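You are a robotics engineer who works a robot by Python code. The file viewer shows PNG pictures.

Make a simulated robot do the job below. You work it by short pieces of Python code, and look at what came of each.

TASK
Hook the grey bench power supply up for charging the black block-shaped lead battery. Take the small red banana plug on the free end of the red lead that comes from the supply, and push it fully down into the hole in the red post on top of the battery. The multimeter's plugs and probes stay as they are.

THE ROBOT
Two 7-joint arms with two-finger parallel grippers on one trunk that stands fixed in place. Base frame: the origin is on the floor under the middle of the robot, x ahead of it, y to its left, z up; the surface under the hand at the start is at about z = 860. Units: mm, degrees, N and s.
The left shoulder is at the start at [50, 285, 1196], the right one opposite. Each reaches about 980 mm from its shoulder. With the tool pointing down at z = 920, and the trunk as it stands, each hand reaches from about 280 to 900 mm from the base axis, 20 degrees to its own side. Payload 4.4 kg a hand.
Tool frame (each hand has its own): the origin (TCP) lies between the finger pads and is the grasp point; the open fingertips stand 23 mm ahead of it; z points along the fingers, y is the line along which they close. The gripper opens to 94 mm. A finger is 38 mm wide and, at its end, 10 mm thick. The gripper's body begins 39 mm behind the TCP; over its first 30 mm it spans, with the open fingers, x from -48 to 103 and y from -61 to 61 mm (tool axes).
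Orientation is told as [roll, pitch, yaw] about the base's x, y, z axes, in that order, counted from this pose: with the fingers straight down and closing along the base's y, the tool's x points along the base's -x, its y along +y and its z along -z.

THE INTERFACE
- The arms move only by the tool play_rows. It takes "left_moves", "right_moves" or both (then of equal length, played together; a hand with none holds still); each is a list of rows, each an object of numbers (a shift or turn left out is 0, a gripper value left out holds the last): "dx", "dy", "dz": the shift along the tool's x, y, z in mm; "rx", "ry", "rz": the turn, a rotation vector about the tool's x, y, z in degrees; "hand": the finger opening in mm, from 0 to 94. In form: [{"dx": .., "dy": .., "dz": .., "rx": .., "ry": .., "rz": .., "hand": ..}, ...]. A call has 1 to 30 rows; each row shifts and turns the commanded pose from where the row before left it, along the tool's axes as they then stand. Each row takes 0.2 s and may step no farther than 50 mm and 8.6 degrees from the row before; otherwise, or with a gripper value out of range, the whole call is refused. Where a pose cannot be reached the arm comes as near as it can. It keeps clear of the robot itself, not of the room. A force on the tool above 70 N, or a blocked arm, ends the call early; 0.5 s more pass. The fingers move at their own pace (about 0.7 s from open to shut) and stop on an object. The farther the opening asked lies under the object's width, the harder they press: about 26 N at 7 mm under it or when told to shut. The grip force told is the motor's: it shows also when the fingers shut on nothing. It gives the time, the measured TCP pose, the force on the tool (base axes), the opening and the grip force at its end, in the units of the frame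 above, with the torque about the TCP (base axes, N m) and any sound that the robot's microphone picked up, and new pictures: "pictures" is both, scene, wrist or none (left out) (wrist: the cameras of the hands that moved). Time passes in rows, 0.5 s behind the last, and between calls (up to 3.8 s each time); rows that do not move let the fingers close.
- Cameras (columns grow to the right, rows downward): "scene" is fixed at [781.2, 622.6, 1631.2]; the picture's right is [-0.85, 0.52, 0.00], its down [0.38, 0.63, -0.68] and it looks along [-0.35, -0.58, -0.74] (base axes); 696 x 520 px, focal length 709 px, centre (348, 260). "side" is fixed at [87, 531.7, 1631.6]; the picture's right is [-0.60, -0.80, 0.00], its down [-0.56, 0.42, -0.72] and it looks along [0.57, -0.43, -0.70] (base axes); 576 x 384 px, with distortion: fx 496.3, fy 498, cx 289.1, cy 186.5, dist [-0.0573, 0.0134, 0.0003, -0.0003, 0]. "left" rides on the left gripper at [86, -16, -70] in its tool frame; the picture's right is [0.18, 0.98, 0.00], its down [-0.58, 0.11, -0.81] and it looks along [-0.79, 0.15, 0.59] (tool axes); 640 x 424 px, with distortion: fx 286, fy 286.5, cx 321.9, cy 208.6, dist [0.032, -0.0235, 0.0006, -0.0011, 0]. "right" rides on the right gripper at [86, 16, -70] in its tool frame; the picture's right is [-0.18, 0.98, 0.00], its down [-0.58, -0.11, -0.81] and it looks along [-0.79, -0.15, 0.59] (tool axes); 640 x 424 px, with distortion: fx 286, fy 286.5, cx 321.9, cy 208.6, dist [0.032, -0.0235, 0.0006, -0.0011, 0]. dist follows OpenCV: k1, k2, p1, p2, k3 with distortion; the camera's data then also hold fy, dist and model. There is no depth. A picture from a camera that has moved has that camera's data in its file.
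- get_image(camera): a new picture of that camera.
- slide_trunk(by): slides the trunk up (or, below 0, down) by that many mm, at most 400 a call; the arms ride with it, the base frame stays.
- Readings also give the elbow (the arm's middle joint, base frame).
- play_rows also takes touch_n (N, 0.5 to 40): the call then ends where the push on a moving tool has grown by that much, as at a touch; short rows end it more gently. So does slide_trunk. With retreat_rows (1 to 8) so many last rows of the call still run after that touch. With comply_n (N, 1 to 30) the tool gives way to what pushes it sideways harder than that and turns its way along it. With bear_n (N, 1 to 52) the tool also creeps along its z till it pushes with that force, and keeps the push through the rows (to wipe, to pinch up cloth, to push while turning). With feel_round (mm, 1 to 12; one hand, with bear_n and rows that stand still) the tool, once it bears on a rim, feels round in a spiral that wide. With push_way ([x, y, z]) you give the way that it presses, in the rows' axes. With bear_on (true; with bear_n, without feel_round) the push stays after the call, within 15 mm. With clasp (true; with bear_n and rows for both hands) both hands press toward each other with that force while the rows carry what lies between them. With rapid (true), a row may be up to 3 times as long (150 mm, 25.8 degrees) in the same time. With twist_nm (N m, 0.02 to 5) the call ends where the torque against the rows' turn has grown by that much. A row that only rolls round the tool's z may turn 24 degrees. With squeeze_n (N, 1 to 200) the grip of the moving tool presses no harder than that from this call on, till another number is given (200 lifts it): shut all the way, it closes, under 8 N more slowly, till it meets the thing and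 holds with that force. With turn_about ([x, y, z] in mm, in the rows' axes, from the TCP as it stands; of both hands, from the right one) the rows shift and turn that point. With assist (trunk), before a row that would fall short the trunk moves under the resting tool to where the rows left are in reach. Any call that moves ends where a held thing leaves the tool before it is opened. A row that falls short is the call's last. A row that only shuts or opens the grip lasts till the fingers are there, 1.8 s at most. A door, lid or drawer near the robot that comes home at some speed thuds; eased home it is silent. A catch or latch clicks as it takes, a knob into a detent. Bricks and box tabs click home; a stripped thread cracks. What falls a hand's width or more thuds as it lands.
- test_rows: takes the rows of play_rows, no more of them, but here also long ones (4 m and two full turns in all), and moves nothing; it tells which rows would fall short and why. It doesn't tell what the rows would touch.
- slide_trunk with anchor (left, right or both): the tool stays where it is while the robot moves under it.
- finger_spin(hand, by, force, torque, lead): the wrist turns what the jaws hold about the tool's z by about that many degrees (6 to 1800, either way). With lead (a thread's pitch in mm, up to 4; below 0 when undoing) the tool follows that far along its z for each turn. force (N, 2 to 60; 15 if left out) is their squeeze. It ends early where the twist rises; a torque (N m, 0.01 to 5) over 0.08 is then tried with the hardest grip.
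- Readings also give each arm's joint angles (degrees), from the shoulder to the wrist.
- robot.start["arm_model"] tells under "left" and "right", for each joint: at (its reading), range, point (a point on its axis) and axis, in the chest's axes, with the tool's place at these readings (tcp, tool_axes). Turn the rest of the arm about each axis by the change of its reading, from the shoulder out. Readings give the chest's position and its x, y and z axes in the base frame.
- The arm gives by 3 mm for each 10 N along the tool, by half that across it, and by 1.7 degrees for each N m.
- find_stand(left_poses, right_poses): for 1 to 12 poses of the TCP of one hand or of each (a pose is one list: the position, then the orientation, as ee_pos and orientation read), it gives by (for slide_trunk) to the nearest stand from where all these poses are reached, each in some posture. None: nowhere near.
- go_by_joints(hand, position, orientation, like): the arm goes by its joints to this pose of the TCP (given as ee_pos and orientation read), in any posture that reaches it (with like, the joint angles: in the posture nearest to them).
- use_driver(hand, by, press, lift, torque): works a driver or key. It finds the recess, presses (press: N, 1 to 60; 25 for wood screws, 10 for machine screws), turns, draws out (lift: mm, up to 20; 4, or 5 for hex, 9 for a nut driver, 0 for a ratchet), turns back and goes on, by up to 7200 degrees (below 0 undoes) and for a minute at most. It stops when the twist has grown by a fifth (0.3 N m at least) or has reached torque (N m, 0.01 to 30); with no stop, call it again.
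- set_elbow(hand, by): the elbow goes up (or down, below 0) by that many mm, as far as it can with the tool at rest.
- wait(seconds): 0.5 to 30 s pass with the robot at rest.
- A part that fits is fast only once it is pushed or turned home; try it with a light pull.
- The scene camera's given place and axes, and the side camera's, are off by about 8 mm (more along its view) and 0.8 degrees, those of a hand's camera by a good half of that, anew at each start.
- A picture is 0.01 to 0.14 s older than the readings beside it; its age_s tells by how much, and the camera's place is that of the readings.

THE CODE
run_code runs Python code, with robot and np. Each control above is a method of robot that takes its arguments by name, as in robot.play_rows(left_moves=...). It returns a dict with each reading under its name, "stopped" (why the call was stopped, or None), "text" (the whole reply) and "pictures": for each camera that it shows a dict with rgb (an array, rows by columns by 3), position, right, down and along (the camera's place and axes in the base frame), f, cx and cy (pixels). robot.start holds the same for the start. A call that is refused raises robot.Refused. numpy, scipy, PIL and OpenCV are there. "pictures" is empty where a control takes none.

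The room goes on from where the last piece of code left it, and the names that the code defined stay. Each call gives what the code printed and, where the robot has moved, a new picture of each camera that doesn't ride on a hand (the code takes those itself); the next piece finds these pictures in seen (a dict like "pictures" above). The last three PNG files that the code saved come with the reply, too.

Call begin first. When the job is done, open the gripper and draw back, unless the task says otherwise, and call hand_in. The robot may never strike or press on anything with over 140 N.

Request:
begin()

```text
The code runs in /workdir/runs/start0.
clock: 0.0
left_ee_pos: [516.9, 501.7, 1206.4]
left_orientation: [0.1, 0.1, 0.1]
left_contact_force: [0.2, -0.8, -0.5]
left_moment: [0.03, -0.06, 0.01]
left_grip_width: 94.0
left_gripper_force: 0.1
left_joint angles: [-21.2, 119.3, 26.0, 102.9, 116.9, -85.9, 23.9]
left_elbow: [147.0, 647.4, 1388.5]
right_ee_pos: [510.1, -40.1, 1160.2]
right_orientation: [0.0, 0.0, 0.0]
right_contact_force: [-0.1, 0.3, 0.0]
right_moment: [0.03, -0.03, 0.0]
right_grip_width: 94.0
right_gripper_force: 0.0
right_joint angles: [87.3, 20.1, -69.1, 104.2, -87.5, 110.0, -96.0]
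right_elbow: [454.8, -412.2, 1185.7]
trunk travel left (down, up): [-275.0, 288.0]
chest position: [0.1, 1.0, 1196.7]
chest axes: [[1.0, 0.0, 0.0], [0.0, 1.0, 0.0], [0.0, 0.0, 1.0]]
at 0 s; pictures: scene, side
```

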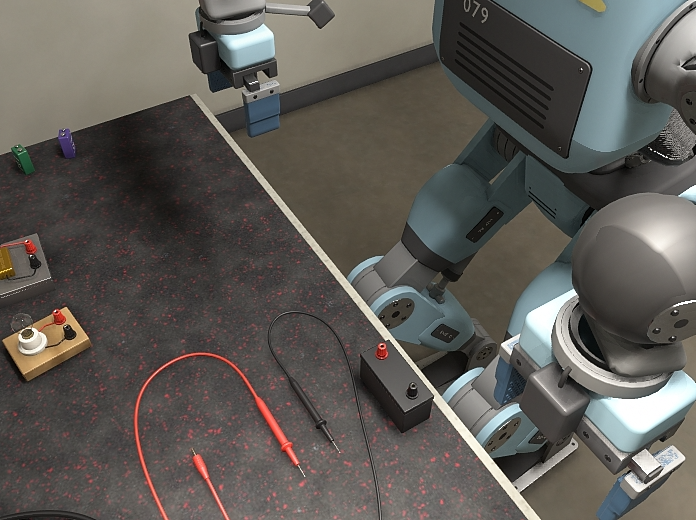

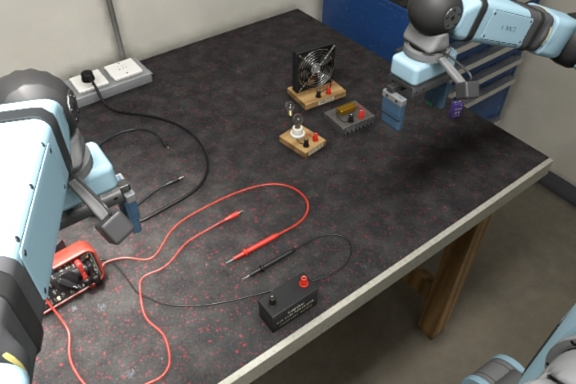

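```python
from PIL import Image
import numpy as np
print(robot.start.keys())
def save(p,name,scale=2,crop=None):
    im=Image.fromarray(p['rgb'])
    if crop: im=im.crop(crop)
    im=im.resize((int(im.width*scale),int(im.height*scale)),Image.LANCZOS)
    im.save(name)
r=robot.get_image(camera='left')
print(r['text'])
L0=r['pictures']['left']; print({k:v for k,v in L0.items() if k!='rgb'})
save(L0,'l.png')
r=robot.get_image(camera='right'); R0=r['pictures']['right']; save(R0,'r.png')
S0=robot.start['pictures']
for c in S0: print({k:v for k,v in S0[c].items() if k!='rgb'})
save(S0['side'],'s.png',2.5)
print(robot.start['arm_model'])
```

```text
dict_keys(['stopped', 'text', 'clock', 'left_ee_pos', 'left_orientation', 'left_contact_force', 'left_moment', 'left_grip_width', 'left_gripper_force', 'left_joint angles', 'left_elbow', 'right_ee_pos', 'right_orientation', 'right_contact_force', 'right_moment', 'right_grip_width', 'right_gripper_force', 'right_joint angles', 'right_elbow', 'trunk travel left (down, up)', 'chest position', 'chest axes', 'pictures', 'arm_model'])
taken
{'position': array([ 431. ,  486.1, 1275.5]), 'right': array([-1.864e-01,  9.825e-01,  8.000e-04]), 'down': array([0.5818, 0.1097, 0.806 ]), 'along': array([ 0.7918,  0.1507, -0.5919]), 'f': 286.0, 'cx': 321.9, 'cy': 208.6, 'fy': 286.5, 'dist': array([ 0.032 , -0.0235,  0.0006, -0.0011,  0.    ]), 'model': 'radial', 'age_s': 0.03}
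{'position': array([ 781.2,  622.6, 1631.2]), 'right': array([-0.8541,  0.5201,  0.    ]), 'down': array([ 0.3827,  0.6285, -0.6771]), 'along': array([-0.3521, -0.5783, -0.7359]), 'f': 709.4, 'cx': 348.0, 'cy': 260.0, 'age_s': 0.04}
{'position': array([ 422.6,  -23.8, 1228.9]), 'right': array([ 1.824e-01,  9.832e-01, -2.000e-04]), 'down': array([ 0.5817, -0.1077,  0.8062]), 'along': array([ 0.7927, -0.1472, -0.5916]), 'f': 286.0, 'cx': 321.9, 'cy': 208.6, 'fy': 286.5, 'dist': array([ 0.032 , -0.0235,  0.0006, -0.0011,  0.    ]), 'model': 'radial', 'age_s': 0.034}
{'position': array([ 431. ,  486.1, 1275.5]), 'right': array([-1.864e-01,  9.825e-01,  8.000e-04]), 'down': array([0.5818, 0.1097, 0.806 ]), 'along': array([ 0.7918,  0.1507, -0.5919]), 'f': 286.0, 'cx': 321.9, 'cy': 208.6, 'fy': 286.5, 'dist': array([ 0.032 , -0.0235,  0.0006, -0.0011,  0.    ]), 'model': 'radial', 'age_s': 0.03}
{'position': array([  87. ,  531.7, 1631.6]), 'right': array([-0.5999, -0.8   ,  0.    ]), 'down': array([-0.5569,  0.4177, -0.7179]), 'along': array([ 0.5743, -0.4307, -0.6962]), 'f': 496.3, 'cx': 289.1, 'cy': 186.5, 'fy': 498.0, 'dist': array([-0.0573,  0.0134,  0.0003, -0.0003,  0.    ]), 'model': 'radial', 'age_s': 0.05}
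{'left': {'at': [-21.16, 119.3, 25.98, 102.92, 116.9, -85.91, 23.94], 'range': [[-66.0, 170.0], [-23.0, 147.0], [-147.0, 147.0], [2.0, 144.0], [-164.0, 164.0], [-115.0, 115.0], [-172.0, 172.0]], 'point': [[50.0, 209.4, 0.0], [50.0, 285.0, 0.0], [72.3, 394.9, 57.5], [143.7, 647.0, 192.3], [268.3, 611.3, 192.2], [516.4, 501.5, 172.9], [516.4, 501.5, 117.9]], 'axis': [[0.0, -1.0, 0.0], [0.9325, 0.0, -0.361], [-0.1767, -0.8721, -0.4563], [0.1254, 0.4399, -0.8892], [-0.912, 0.4039, 0.0712], [-0.4049, -0.9144, -0.0006], [-0.0004, -0.0005, 1.0]], 'slides': [False, False, False, False, False, False, False], 'tcp': [516.4, 501.6, 10.9], 'tool_axes': [[-1.0, -0.001, -0.0004], [-0.001, 1.0, 0.0005], [0.0004, 0.0005, -1.0]]}, 'right': {'at': [87.26, 20.13, -69.09, 104.21, -87.54, 109.98, -95.96], 'range': [[-66.0, 170.0], [-23.0, 147.0], [-147.0, 147.0], [2.0, 144.0], [-164.0, 164.0], [-115.0, 115.0], [-172.0, 172.0]], 'point': [[50.0, -209.4, 0.0], [50.0, -285.0, 0.0], [168.2, -328.4, -5.6], [450.6, -412.0, -12.0], [483.0, -294.8, 32.5], [509.5, -40.5, 125.5], [509.5, -40.5, 70.5]], 'axis': [[0.0, -1.0, 0.0], [-0.0477, 0.0, -0.9989], [0.9378, -0.3442, -0.0448], [-0.0781, -0.3351, 0.9389], [0.0976, 0.9347, 0.3417], [-0.9946, 0.1038, 0.0], [0.0, 0.0, -1.0]], 'slides': [False, False, False, False, False, False, False], 'tcp': [509.5, -40.5, -36.5], 'tool_axes': [[-1.0, 0.0, 0.0], [0.0, 1.0, 0.0], [0.0, 0.0, -1.0]]}}
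at 0 s; pictures: l.png, r.png, s.png
```

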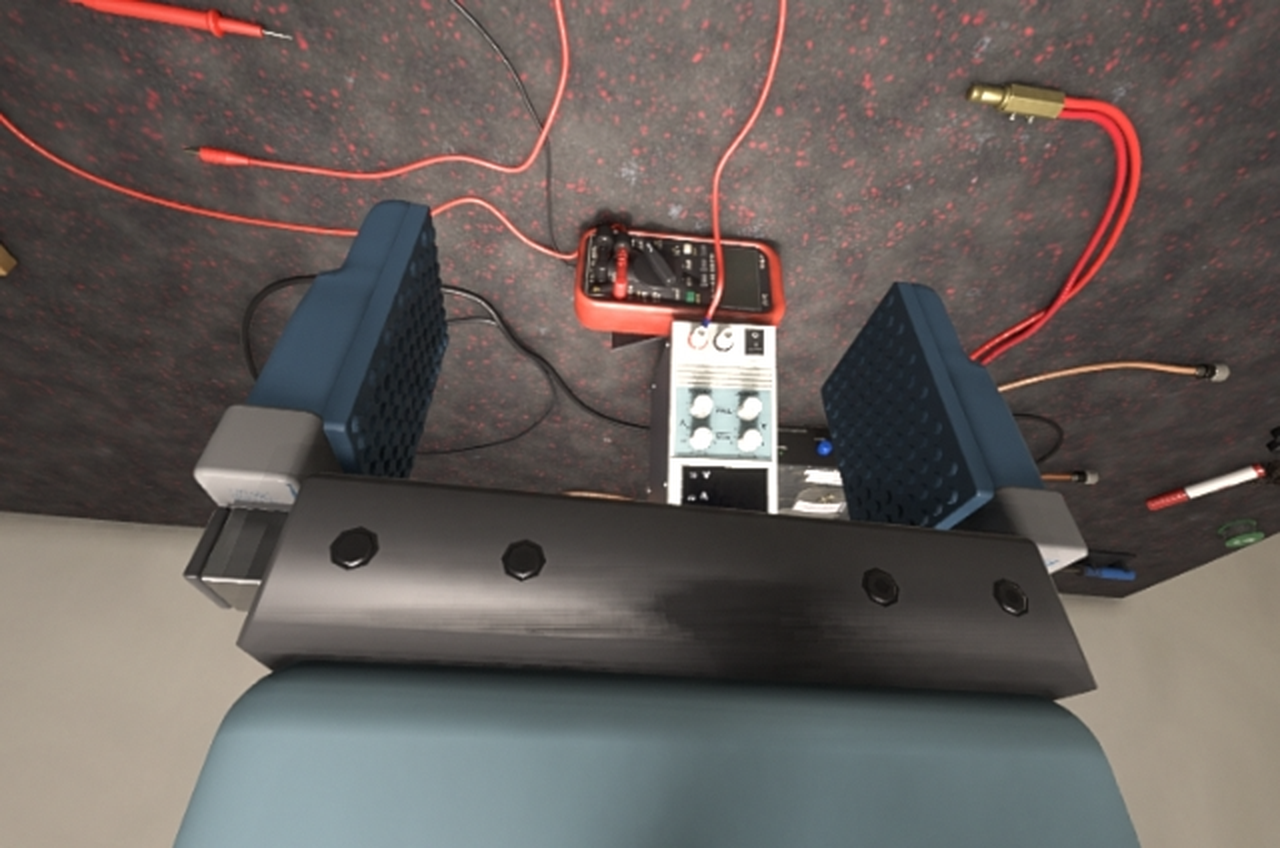

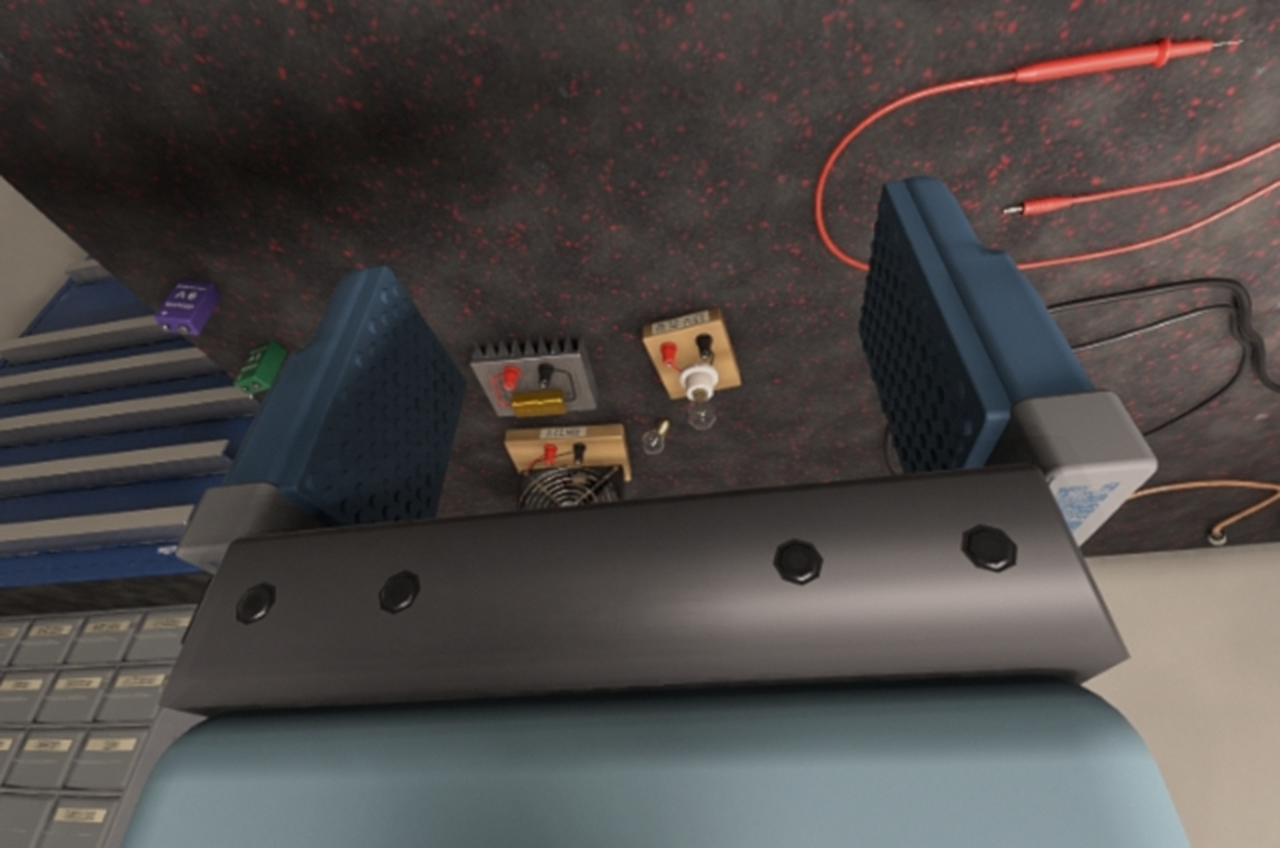

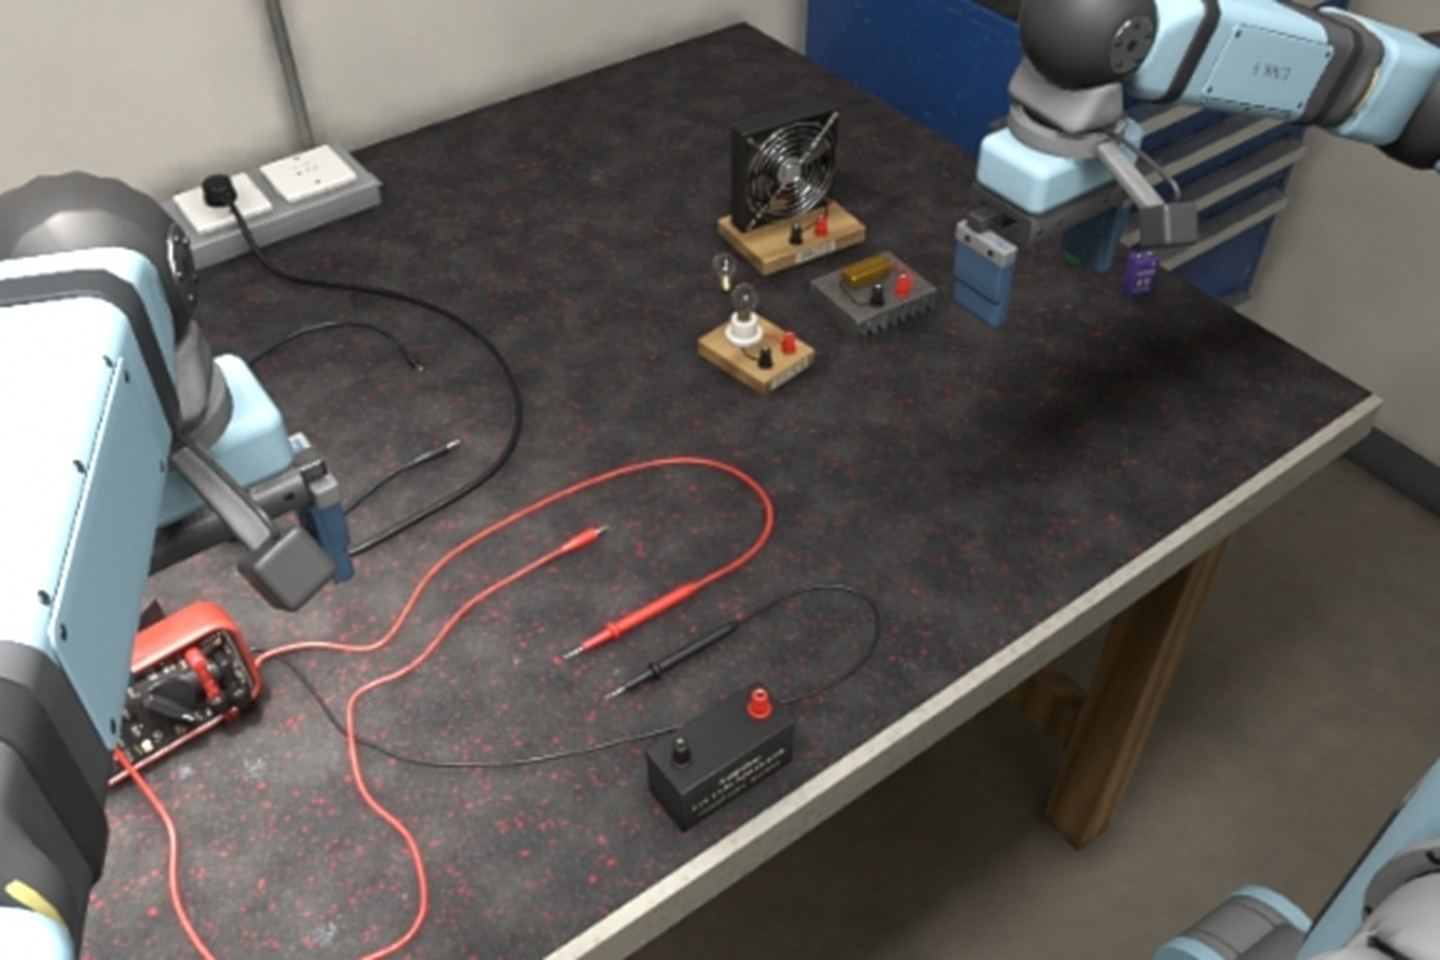

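```python
import cv2
from scipy.spatial.transform import Rotation as Rot
def K(p): return np.array([[p['f'],0,p['cx']],[0,p.get('fy',p['f']),p['cy']],[0,0,1.]])
def D(p): return np.array(p.get('dist',np.zeros(5)),float)
def RC(p):
    M=np.array([p['right'],p['down'],p['along']]).T
    u,s,vt=np.linalg.svd(M); return u@vt
def ray(p,u,v):
    x=cv2.undistortPoints(np.array([[[u,v]]],float),K(p),D(p))[0,0]
    d=RC(p)@np.array([x[0],x[1],1]); return np.array(p['position'],float),d/np.linalg.norm(d)
def onz(p,u,v,z):
    o,d=ray(p,u,v); return o+d*(z-o[2])/d[2]
def proj(p,X):
    X=np.atleast_2d(X).astype(float); c=(X-p['position'])@RC(p)
    return cv2.projectPoints(c,np.zeros(3),np.zeros(3),K(p),D(p))[0][:,0].squeeze()
def tri(obs):
    A=np.zeros((3,3));b=np.zeros(3);rs=[]
    for p,u,v in obs:
        o,d=ray(p,u,v);M=np.eye(3)-np.outer(d,d);A+=M;b+=M@o;rs.append((o,M))
    X=np.linalg.solve(A,b); return X,[round(float(np.linalg.norm(M@(X-o))),1) for o,M in rs]
np.set_printoptions(precision=1,suppress=True)
sc,sd=S0['scene'],S0['side']
print('tip',tri([(sc,192.5,449.5),(sd,606/2.5,528/2.5),(L0,186/2,150/2),(R0,1003/2,211/2)]))
print('rear',tri([(sc,208,480),(sd,562/2.5,549/2.5),(L0,250/2,162/2),(R0,1070/2,201/2)]))
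print('red post',tri([(sc,382.5,347),(sd,759/2.5,692/2.5)]))
print('black post',tri([(sc,413,385.5),(sd,681/2.5,741/2.5)]))
for uv in [(510,580),(470,605),(420,660),(360,692),(352,760),(375,800),(420,850),(420,930),(370,958),(210,958),(175,880),(165,810)]:
    print(onz(sd,uv[0]/2.5,uv[1]/2.5,862))
print('L0')
for uv in [(370,177),(440,160),(520,168),(560,80),(558,0),(783,0),(770,80),(720,170),(718,250)]:
    print(onz(L0,uv[0]/2,uv[1]/2,862))
save(sc,'a.png',6,(340,320,460,450))
save(sd,'b.png',8,(240,260,340,345))
save(sc,'c.png',8,(160,430,250,520))
```

```text
tip (array([723.6, 185. , 857.2]), [6.5, 6.8, 6.4, 7.0])
rear (array([723.5, 229.5, 858.6]), [5.9, 8.0, 6.8, 7.5])
red post (array([479.4, 207. , 918.7]), [1.4, 1.4])
black post (array([479.4, 273. , 919.3]), [0.6, 0.6])
[719.8 274.1 862. ]
[716.1 313.  862. ]
[690.9 370.5 862. ]
[691.1 420.9 862. ]
[639.7 451.4 862. ]
[600.  452.3 862. ]
[546.5 444.6 862. ]
[495.2 471.  862. ]
[497.3 505.6 862. ]
[558.1 589.2 862. ]
[624.4 588.5 862. ]
[680.5 575.7 862. ]
L0
[715.7 325.4 862. ]
[691.1 379.6 862. ]
[686.1 438.7 862. ]
[617.4 464.4 862. ]
[571.9 460.1 862. ]
[546.2 595.  862. ]
[590.9 603.7 862. ]
[659.  589.3 862. ]
[730.3 609.2 862. ]
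at 0 s; pictures: a.png, b.png, c.png
```

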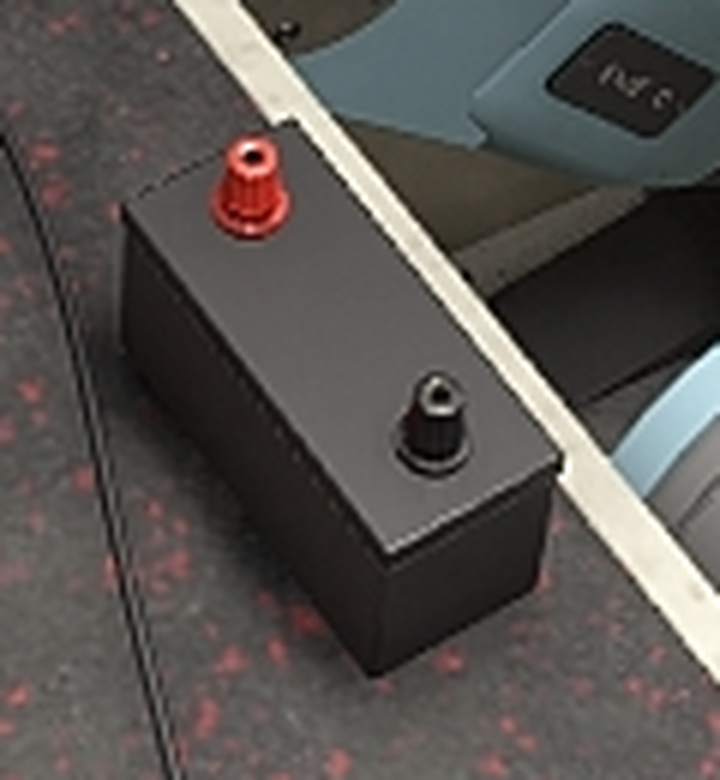

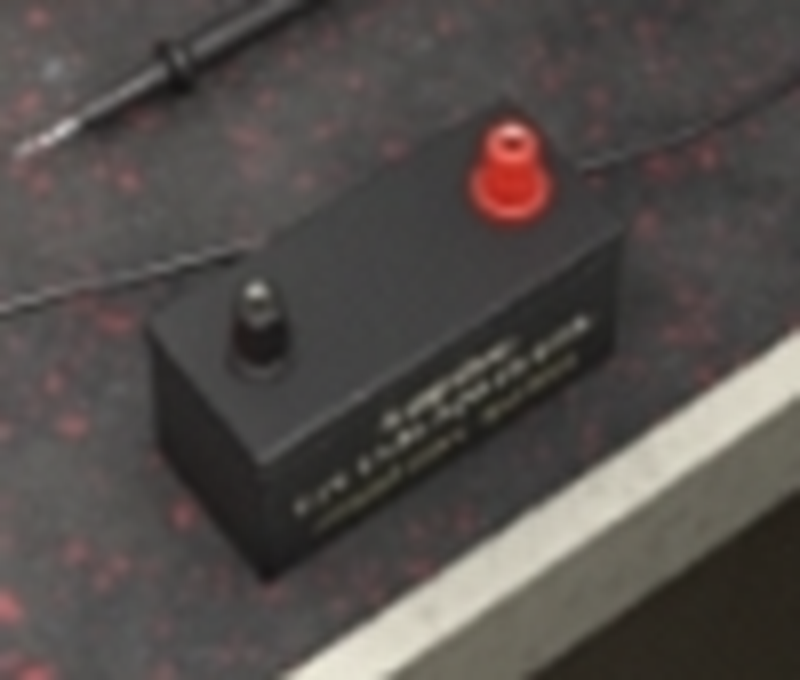

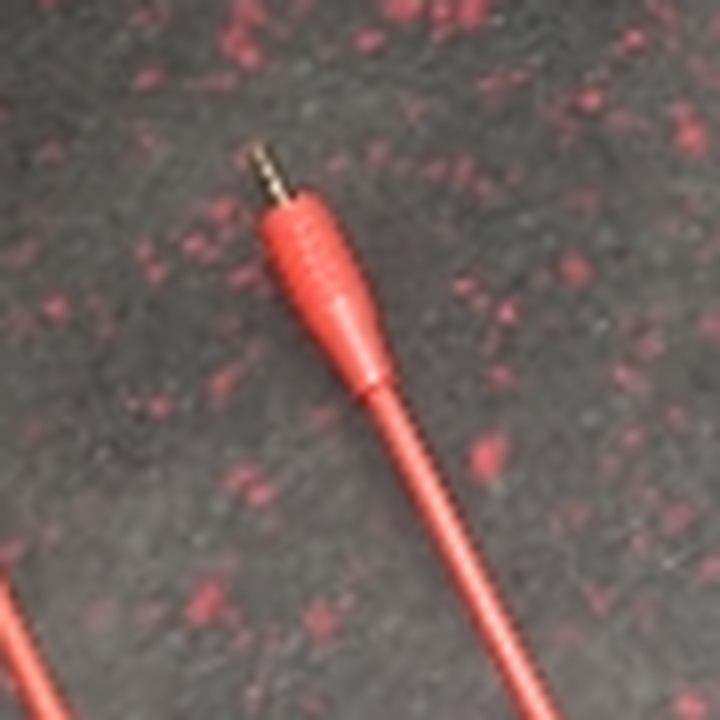

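```python
R00=np.diag([-1.,1,-1])
def o2R(o): return Rot.from_euler('xyz',o,degrees=True).as_matrix()@R00
def R2o(R): return Rot.from_matrix(R@R00.T).as_euler('xyz',degrees=True)
def axesR(x,z):
    z=np.array(z,float);z/=np.linalg.norm(z);x=np.array(x,float);x-=z*(x@z);x/=np.linalg.norm(x)
    return np.array([x,np.cross(z,x),z]).T
ST=dict(robot.start)
def upd(r):
    for k,v in r.items():
        if k not in('pictures','text'): ST[k]=v
    return r
def pose(h): return np.array(ST[h+'_ee_pos'],float),o2R(ST[h+'_orientation'])
def mkrows(p0,R0,p1,R1,step=30,ang=6,n=None,hand=None,ease=True):
    rv=Rot.from_matrix(R0.T@R1).as_rotvec(); a=np.degrees(np.linalg.norm(rv)); d=np.linalg.norm(p1-p0)
    if n is None: n=max(1,int(np.ceil(max(d/step,a/ang))))
    w=np.ones(n)
    if ease and n>=3: w=np.r_[0.35,0.7,np.ones(n-2),0.7,0.35]; w=w if w.sum()>=n else np.r_[0.35,0.7,np.ones(n-2),0.7,0.35]
    s=np.r_[0,np.cumsum(w)/w.sum()]
    rows=[]
    for i in range(len(w)):
        Ri=R0@Rot.from_rotvec(rv*s[i]).as_matrix(); ds=s[i+1]-s[i]
        t=Ri.T@((p1-p0)*ds); r=np.degrees(rv*ds)
        row=dict(dx=t[0],dy=t[1],dz=t[2],rx=r[0],ry=r[1],rz=r[2]); row={k:float(v) for k,v in row.items()}
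        if hand is not None: row['hand']=float(hand)
        rows.append(row)
    return rows
def status(h):
    print(h,'pos',ST[h+'_ee_pos'],'ori',ST[h+'_orientation'],'F',ST[h+'_contact_force'],'M',ST[h+'_moment'],'w',ST[h+'_grip_width'],'gf',ST[h+'_gripper_force'],'q',ST[h+'_joint angles'],'el',ST[h+'_elbow'],'t',ST['clock'],'stop',ST.get('stopped'))
def move(h,p1,R1=None,step=30,ang=6,hand=None,quiet=False,**kw):
    p0,R0=pose(h)
    if R1 is None: R1=R0
    rows=mkrows(p0,R0,np.array(p1,float),R1,step,ang,hand=hand)
    for i in range(0,len(rows),30):
        r=upd(robot.play_rows(**{h+'_moves':rows[i:i+30]},**kw))
        if r['stopped']: print('STOP',r['stopped']); break
    if not quiet: status(h)
    return r
def test(h,poses):
    p0,R0=pose(h); rows=[]
    for p1,R1 in poses:
        p1=np.array(p1,float); rows+=mkrows(p0,R0,p1,R1,n=4,ease=False); p0,R0=p1,R1
    r=robot.test_rows(**{h+'_moves':rows}); print(r['text']); return r
Rpick=axesR([0,1,0],[0,0,-1]); print(R2o(Rpick))
def Rins(yaw): return axesR([0,0,1],[np.cos(np.radians(yaw)),np.sin(np.radians(yaw)),0])
for yaw in (0,-20,20,45):
    print('--- yaw',yaw,R2o(Rins(yaw)))
    test('left',[((700,260,1100),Rpick),((723,215,884),Rpick),((700,230,1020),Rpick),((461,207,1050),Rins(yaw)),((461,207,941),Rins(yaw))])
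```

```text
[  0.   0. -90.]
solution.py:74: UserWarning: Gimbal lock detected. Setting third angle to zero since it is not possible to uniquely determine all angles.
--- yaw 0 [180.  90.   0.]
left hand would fall short: row 5, 6, 7, 8, 9, 10, 11, 12, 13, 16, 17, 18, 19, 20 (row 5: joint 1, 2 at its end (1 is at the shoulder); short by 55.0 mm and 0.0 degrees; another posture of the arm reaches the last pose; with assist the robot looks for a place from which the rows are in reach)
--- yaw -20 [-160.   90.    0.]
left hand would fall short: row 5, 6, 7, 8, 9, 10, 11, 12, 13, 18, 19, 20 (row 5: joint 1, 2 at its end (1 is at the shoulder); short by 55.0 mm and 0.0 degrees; another posture of the arm reaches the last pose; with assist the robot looks for a place from which the rows are in reach)
--- yaw 20 [160.  90.   0.]
left hand would fall short: row 5, 6, 7, 8, 9, 10, 11, 12, 13, 14, 15, 16, 17, 18, 19, 20 (row 5: joint 1, 2 at its end (1 is at the shoulder); short by 55.0 mm and 0.0 degrees; another posture of the arm reaches the last pose; with assist the robot looks for a place from which the rows are in reach)
--- yaw 45 [135.  90.   0.]
left hand would fall short: row 5, 6, 7, 8, 9, 10, 11, 12, 13, 14, 15, 16, 17, 18, 19, 20 (row 5: joint 1, 2 at its end (1 is at the shoulder); short by 55.0 mm and 0.0 degrees; another posture of the arm reaches the last pose; with assist the robot looks for a place from which the rows are in reach)
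at 0 s; pictures: scene, side
```

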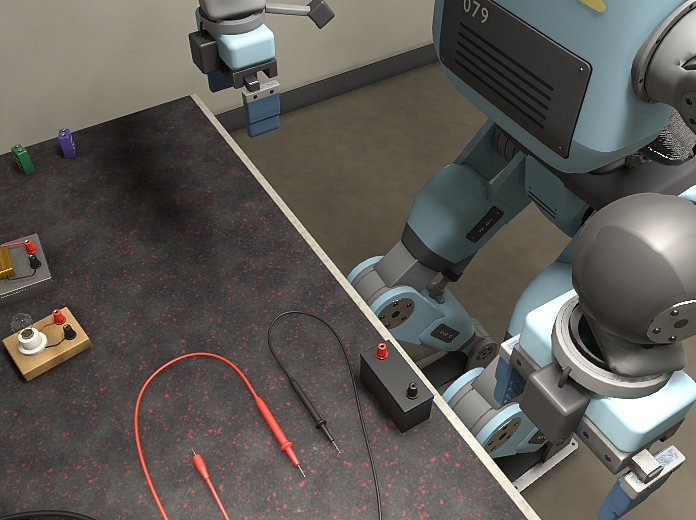

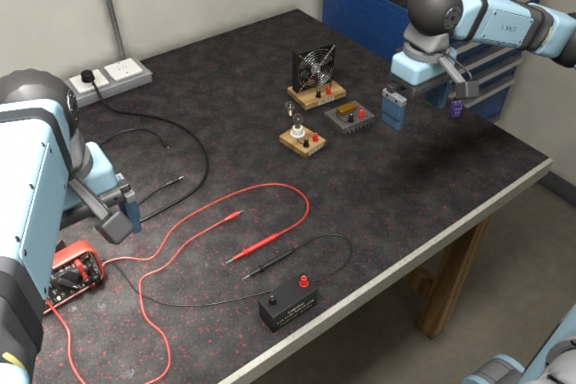

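```python
import warnings; warnings.filterwarnings('ignore')
from scipy.optimize import least_squares
AM=robot.start['arm_model']
def fk(h,q,chest=None,full=False):
    m=AM[h]; R=np.eye(3); t=np.zeros(3); pts=[]
    if chest is None: chest=np.array(ST['chest position'])
    for i in range(7):
        a=np.array(m['axis'][i]);a=a/np.linalg.norm(a);p=np.array(m['point'][i])
        pts.append(R@p+t+chest)
        Ri=Rot.from_rotvec(a*np.radians(q[i]-m['at'][i])).as_matrix()
        t=t+R@(p-Ri@p); R=R@Ri
    P=R@np.array(m['tcp'])+t+chest; Rt=R@np.array(m['tool_axes']).T
    return (P,Rt,pts) if full else (P,Rt)
def ik(h,p,R,q0,chest=None,reg=0.02,mid=0.0):
    rg=np.array(AM[h]['range']); c=rg.mean(1); hw=(rg[:,1]-rg[:,0])/2
    def f(q):
        P,Rt=fk(h,q,chest)
        return np.r_[P-p,Rot.from_matrix(R.T@Rt).as_rotvec()*300,reg*(q-q0),mid*((q-c)/hw)**3]
    s=least_squares(f,np.clip(q0,rg[:,0]+1,rg[:,1]-1),bounds=(rg[:,0],rg[:,1]),max_nfev=60)
    q=s.x; return q,np.linalg.norm(s.fun[:6]),np.min(np.r_[q-rg[:,0],rg[:,1]-q])
def sols(h,p,R,n=16,chest=None):
    rg=np.array(AM[h]['range']); rng=np.random.default_rng(0); out=[]
    for i in range(n):
        q,e,mg=ik(h,np.array(p,float),R,rng.uniform(rg[:,0],rg[:,1]),chest,reg=0,mid=1.0)
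        if e<1.5 and not any(np.abs(q-o).max()<15 for o in out):
            out.append(q); print('  q',q,'margin %.0f'%mg,'elbow',fk(h,q,chest,True)[2][3])
    return out
import time;t=time.time()
print('pick');sols('left',(723,215,884),Rpick)
for yaw in (0,-30,-50):
    d=np.array([np.cos(np.radians(yaw)),np.sin(np.radians(yaw)),0])
    print('ins',yaw);sols('left',np.array([479,207,941])-18*d,Rins(yaw))
print(time.time()-t)
```

```text
pick
  q [  92.2   25.2 -116.9   70.4  -78.7   66.4  132.4] margin 30 elbow [ 437.8  448.6 1202.8]
  q [  66.7   26.8  -70.9   70.4 -112.1   90.3  130.1] margin 25 elbow [ 404.9  458.5 1051.3]
  q [ 71.6  27.9 -79.8  70.4  74.3 -85.9 -48.4] margin 29 elbow [ 412.2  465.3 1080.3]
ins 0
  q [ -11.3   20.   -26.   132.8  -47.8  -41.4 -126. ] margin 11 elbow [ -9.9 421.7 803.3]
  q [-21.8 -19.   -4.8 132.8   6.5 -22.3 154.6] margin 4 elbow [-78.5 147.6 821.1]
  q [  10.2   42.9  -52.4  132.8  -51.2  -65.  -101.4] margin 11 elbow [118.5 560.3 885.4]
  q [-10.2  22.  -27.5 132.8 131.3  43.1  56.3] margin 11 elbow [ -2.  434.9 806.9]
ins -30
  q [ -16.     9.2   -2.8  131.4 -128.4   31.9  -38.1] margin 13 elbow [-44.8 352.  792.4]
  q [ 20.9  61.5 -60.6 131.4 -53.3 -34.5 -78.8] margin 13 elbow [136.5 646.7 998.6]
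  q [ 14.3  59.3 -52.9 131.4 128.9  31.3  96.6] margin 13 elbow [118.2 639.2 978.9]
ins -50
  q [ -10.4    7.9    5.1  125.9 -100.9   54.2  -57.4] margin 18 elbow [ -5.3 345.5 784.2]
  q [ -9.5  32.2  -9.2 125.9 -92.4  28.9 -53. ] margin 18 elbow [ 10.9 507.1 841.2]
  q [ 28.8  66.9 -64.9 125.9 -94.5 -15.2 -31.6] margin 18 elbow [ 145.1  665.3 1041.9]
  q [  1.6  54.5 -30.6 125.9 -63.    4.4 -71.4] margin 18 elbow [ 74.2 622.1 945.1]
8.273876428604126
at 0 s; pictures: none, as the robot has not moved
```

```python
qp=np.array([71.6,27.9,-79.8,70.4,74.3,-85.9,-48.4])
tgt=np.array([660,330,1100.])
q1,e,mg=ik('left',tgt,Rpick,np.array([70,60,-85,80,80,-90,-48.]))
print(q1,e,mg)
q0=np.array(ST['left_joint angles'])
for s in np.linspace(0,1,7):
    P,R,pts=fk('left',q0+(q1-q0)*s,full=True); print(P,R[:,2].round(2).tolist(),pts[3],pts[5])
for uv in [(548,958),(800,790),(1375,395)]: print('edge',onz(sd,uv[0]/2.5,uv[1]/2.5,858))
```

```text
[  87.1   46.4  -76.7   88.6   87.7 -101.1  -48.2] 0.001611058331545992 13.917235259852987
[ 516.6  502.6 1207.5] [0.0, 0.0, -1.0] [ 143.9  648.  1388.9] [ 516.7  502.6 1369.5]
[ 478.4  603.6 1182.1] [0.05, -0.09, -1.0] [  76.8  686.4 1322.2] [ 470.8  617.4 1343.3]
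[ 466.9  639.5 1119.4] [0.06, -0.21, -0.98] [  60.5  704.7 1234.4] [ 457.5  673.  1277.6]
[ 497.6  610.2 1057.4] [0.03, -0.31, -0.95] [  98.3  701.7 1155.5] [ 492.8  660.3 1211.4]
[ 556.5  531.6 1029.4] [-0.03, -0.33, -0.94] [ 177.2  677.9 1112.7] [ 560.6  585.1 1182.2]
[ 616.8  429.1 1046.3] [-0.06, -0.23, -0.97] [ 272.1  635.3 1122.5] [ 626.1  466.2 1203.7]
[ 660.  330. 1100.] [0.0, -0.0, -1.0] [ 353.7  576.7 1185.8] [ 660.  330. 1262.]
edge [431.5 413.2 858. ]
edge [429.7 206.3 858. ]
edge [ 425.4 -511.5  858. ]
at 0 s; pictures: none, as the robot has not moved
```

```python
tgt=np.array([640,330,1140.])
q1,e,mg=ik('left',tgt,Rpick,np.array([90,50,-85,88,87,-98,-48.]));print(q1,e,mg)
r=upd(robot.go_by_joints(hand='left',position=tgt.tolist(),orientation=[0,0,-90],like=q1.tolist()))
print(r['text'])
VIEWS={'left':[],'right':[]}
def snap(h,name=None,scale=2,keep=True):
    upd(robot.wait(seconds=0.5))
    p=robot.get_image(camera=h)['pictures'][h]
    p['tcp'],p['Rt']=pose(h); p['w']=ST[h+'_grip_width']
    if keep: VIEWS[h].append(p)
    if name: save(p,name,scale)
    return p
p=snap('left','l.png')
print(p['Rt'].T@(p['position']-p['tcp']), (p['Rt'].T@RC(p)).round(4).tolist())
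```

```text
[  94.1   48.3  -81.4   91.5   93.1 -101.6  -46.2] 0.0006712928775795307 13.416900282587775
clock: 5.6
left_ee_pos: [640.3, 329.0, 1140.6]
left_orientation: [0.1, -0.1, -89.9]
left_contact_force: [0.0, 0.9, -0.4]
left_moment: [-0.02, -0.03, -0.01]
left_grip_width: 94.0
left_gripper_force: 0.1
left_joint angles: [89.9, 48.1, -76.8, 91.9, 90.3, -103.1, -46.1]
left_elbow: [344.8, 582.4, 1209.2]
right_ee_pos: [509.8, -40.1, 1159.9]
right_orientation: [0.0, 0.0, 0.0]
right_contact_force: [0.2, -0.9, -0.3]
right_moment: [0.0, -0.02, 0.01]
right_grip_width: 94.0
right_gripper_force: 0.0
right_joint angles: [86.1, 20.3, -69.4, 104.7, -88.6, 109.5, -96.1]
right_elbow: [450.5, -411.3, 1185.5]
trunk travel left (down, up): [-275.0, 288.0]
chest position: [-0.7, 0.1, 1206.1]
chest axes: [[1.0, 0.0, 0.0003], [0.0, 1.0, 0.0001], [-0.0003, -0.0001, 1.0]]
[ 86.2 -17.1 -70.3] [[0.1847, -0.5836, -0.7908], [0.9828, 0.1095, 0.1487], [-0.0002, -0.8046, 0.5938]]
at 6 s; pictures: scene, side, l.png
```

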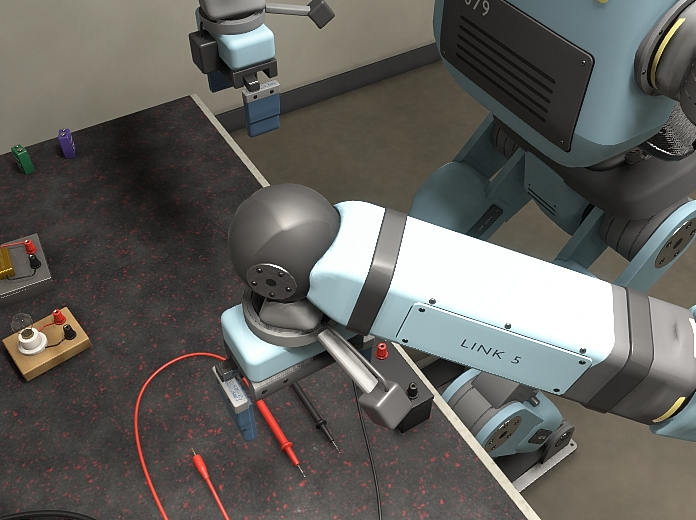

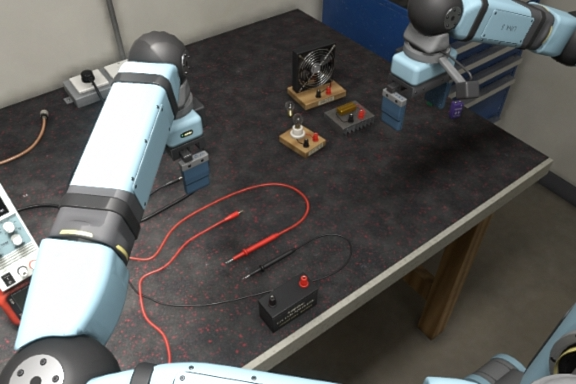

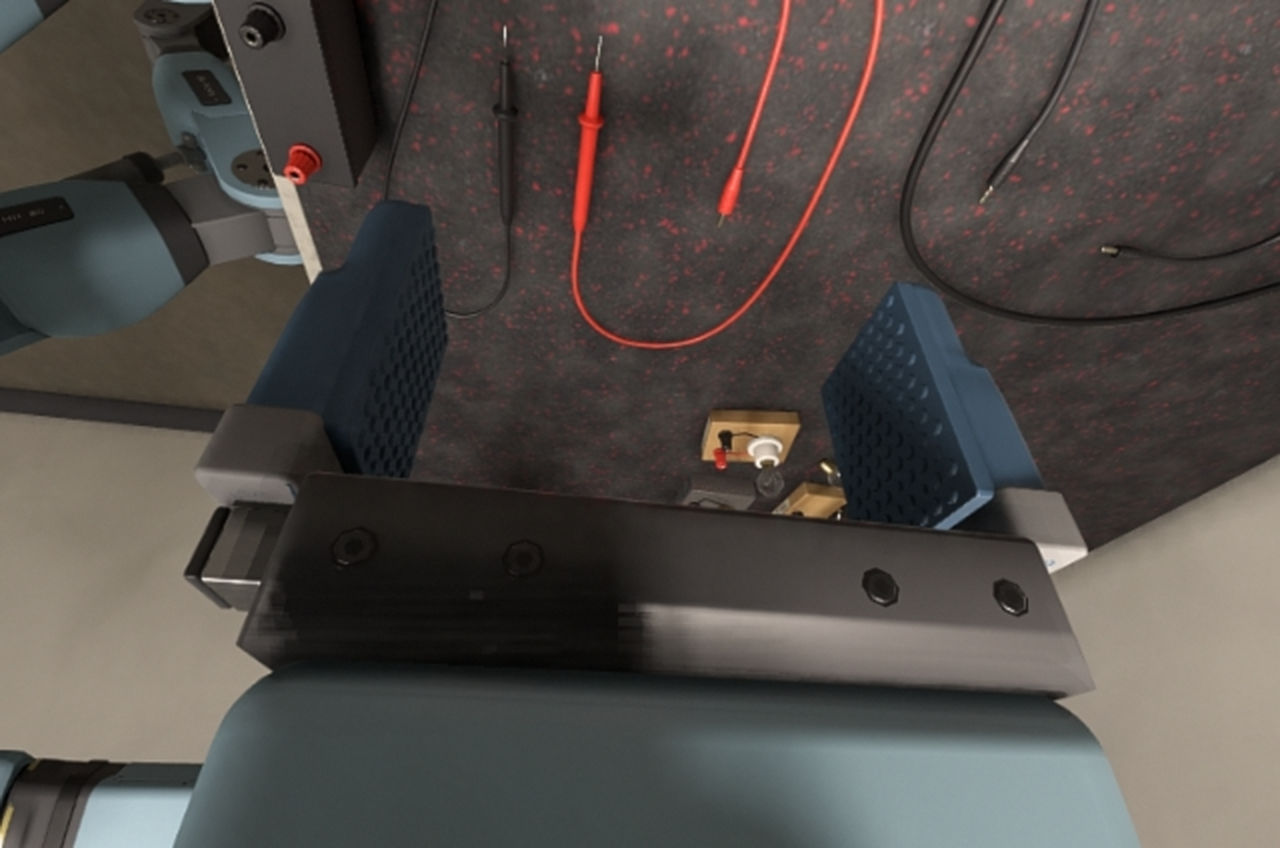

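```python
plan=[((600,330,1030),(0,0,-125)),((520,300,1030),(0,0,-95)),((600,230,1010),(0,0,-50)),((630,200,990),(0,0,-5)),((690,260,970),(0,0,-55)),((730,300,970),(0,0,-120)),((720,260,950),(0,0,-90))]
test('left',[(a,o2R(o)) for a,o in plan])
```

```text
every row is in reach
at 6 s; pictures: scene, side
```

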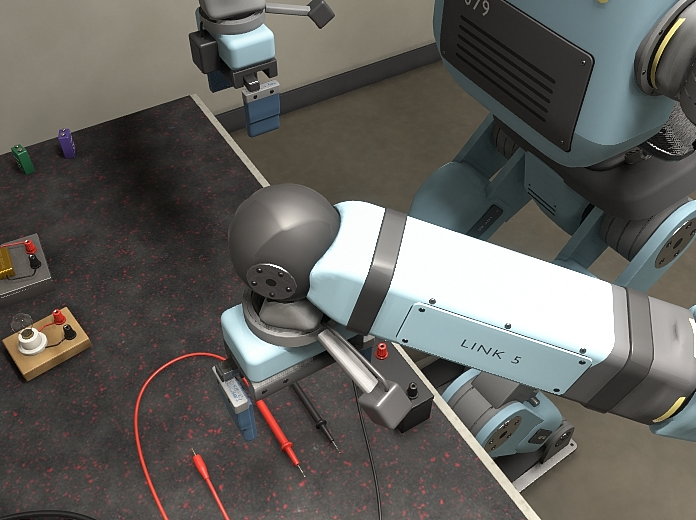

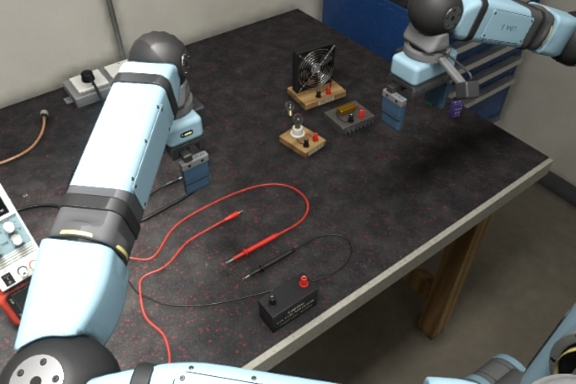

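```python
for a,o in plan:
    r=move('left',a,o2R(o))
    if r['stopped']: break
    p=snap('left')
    print('   cam in tool',p['Rt'].T@(p['position']-p['tcp']))
def sheet(ps,name,cols=2,scale=1):
    ims=[p['rgb'] if isinstance(p,dict) else p for p in ps]
    while len(ims)%cols: ims.append(np.zeros_like(ims[0]))
    im=np.vstack([np.hstack(ims[i:i+cols]) for i in range(0,len(ims),cols)])
    im=Image.fromarray(im); im.resize((int(im.width*scale),int(im.height*scale)),Image.LANCZOS).save(name)
sheet(VIEWS['left'][1:5],'a.png'); sheet(VIEWS['left'][5:7],'b.png'); save(VIEWS['left'][-1],'c.png')
```

```text
left pos [598.6, 330.8, 1029.0] ori [-0.1, 0.0, -125.2] F [0.0, 0.0, -0.4] M [0.02, 0.0, -0.03] w 94.0 gf 0.1 q [82.0, 53.4, -80.2, 101.2, 85.9, -94.3, -77.8] el [313.6, 611.9, 1161.2] t 8.1 stop None
   cam in tool [ 86.9 -15.  -70.9]
left pos [520.3, 299.0, 1032.2] ori [-0.1, 0.3, -94.9] F [0.6, -0.4, 0.1] M [-0.01, -0.01, 0.0] w 94.0 gf 0.0 q [80.0, 56.9, -78.5, 115.7, 86.4, -95.5, -36.8] el [291.3, 627.4, 1157.9] t 10.5 stop None
   cam in tool [ 85.1 -15.8 -69.6]
left pos [601.7, 230.6, 1011.2] ori [0.0, 0.0, -49.8] F [-0.1, -0.1, -0.8] M [-0.04, -0.01, 0.04] w 94.0 gf 0.0 q [79.3, 42.5, -79.7, 100.7, 82.9, -94.4, 7.4] el [365.5, 552.6, 1143.5] t 13.5 stop None
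   cam in tool [ 86.6 -17.1 -69.9]
left pos [628.6, 199.5, 987.6] ori [0.0, -0.1, -5.1] F [-1.3, -0.5, 0.1] M [-0.04, -0.01, -0.01] w 94.0 gf 0.0 q [77.2, 36.7, -78.9, 94.3, 79.9, -94.0, 51.3] el [389.6, 519.3, 1127.2] t 16.3 stop None
   cam in tool [ 85.2 -16.3 -70.5]
left pos [690.7, 260.8, 972.3] ori [-0.1, -0.3, -55.1] F [0.5, -0.3, -0.8] M [-0.02, -0.03, -0.02] w 94.0 gf 0.1 q [78.2, 37.4, -80.6, 82.1, 80.6, -90.6, -11.2] el [389.8, 524.3, 1131.9] t 19.4 stop None
   cam in tool [ 84.5 -15.  -68.9]
left pos [729.0, 299.7, 968.2] ori [-0.1, 0.4, -120.0] F [0.4, -0.7, 0.1] M [-0.01, -0.03, 0.01] w 94.0 gf 0.1 q [80.9, 36.5, -83.7, 73.0, 82.4, -88.9, -83.8] el [394.3, 517.2, 1144.6] t 22.8 stop None
   cam in tool [ 87.3 -15.5 -70.8]
left pos [721.2, 258.7, 950.6] ori [0.0, -0.2, -90.1] F [0.2, -0.3, -0.3] M [0.0, 0.02, 0.01] w 94.0 gf 0.1 q [78.7, 33.9, -83.0, 74.4, 81.1, -88.0, -50.0] el [402.3, 503.3, 1129.0] t 25.3 stop None
   cam in tool [ 86.5 -15.2 -68.9]
at 26 s; pictures: scene, side, a.png, b.png, c.png
```

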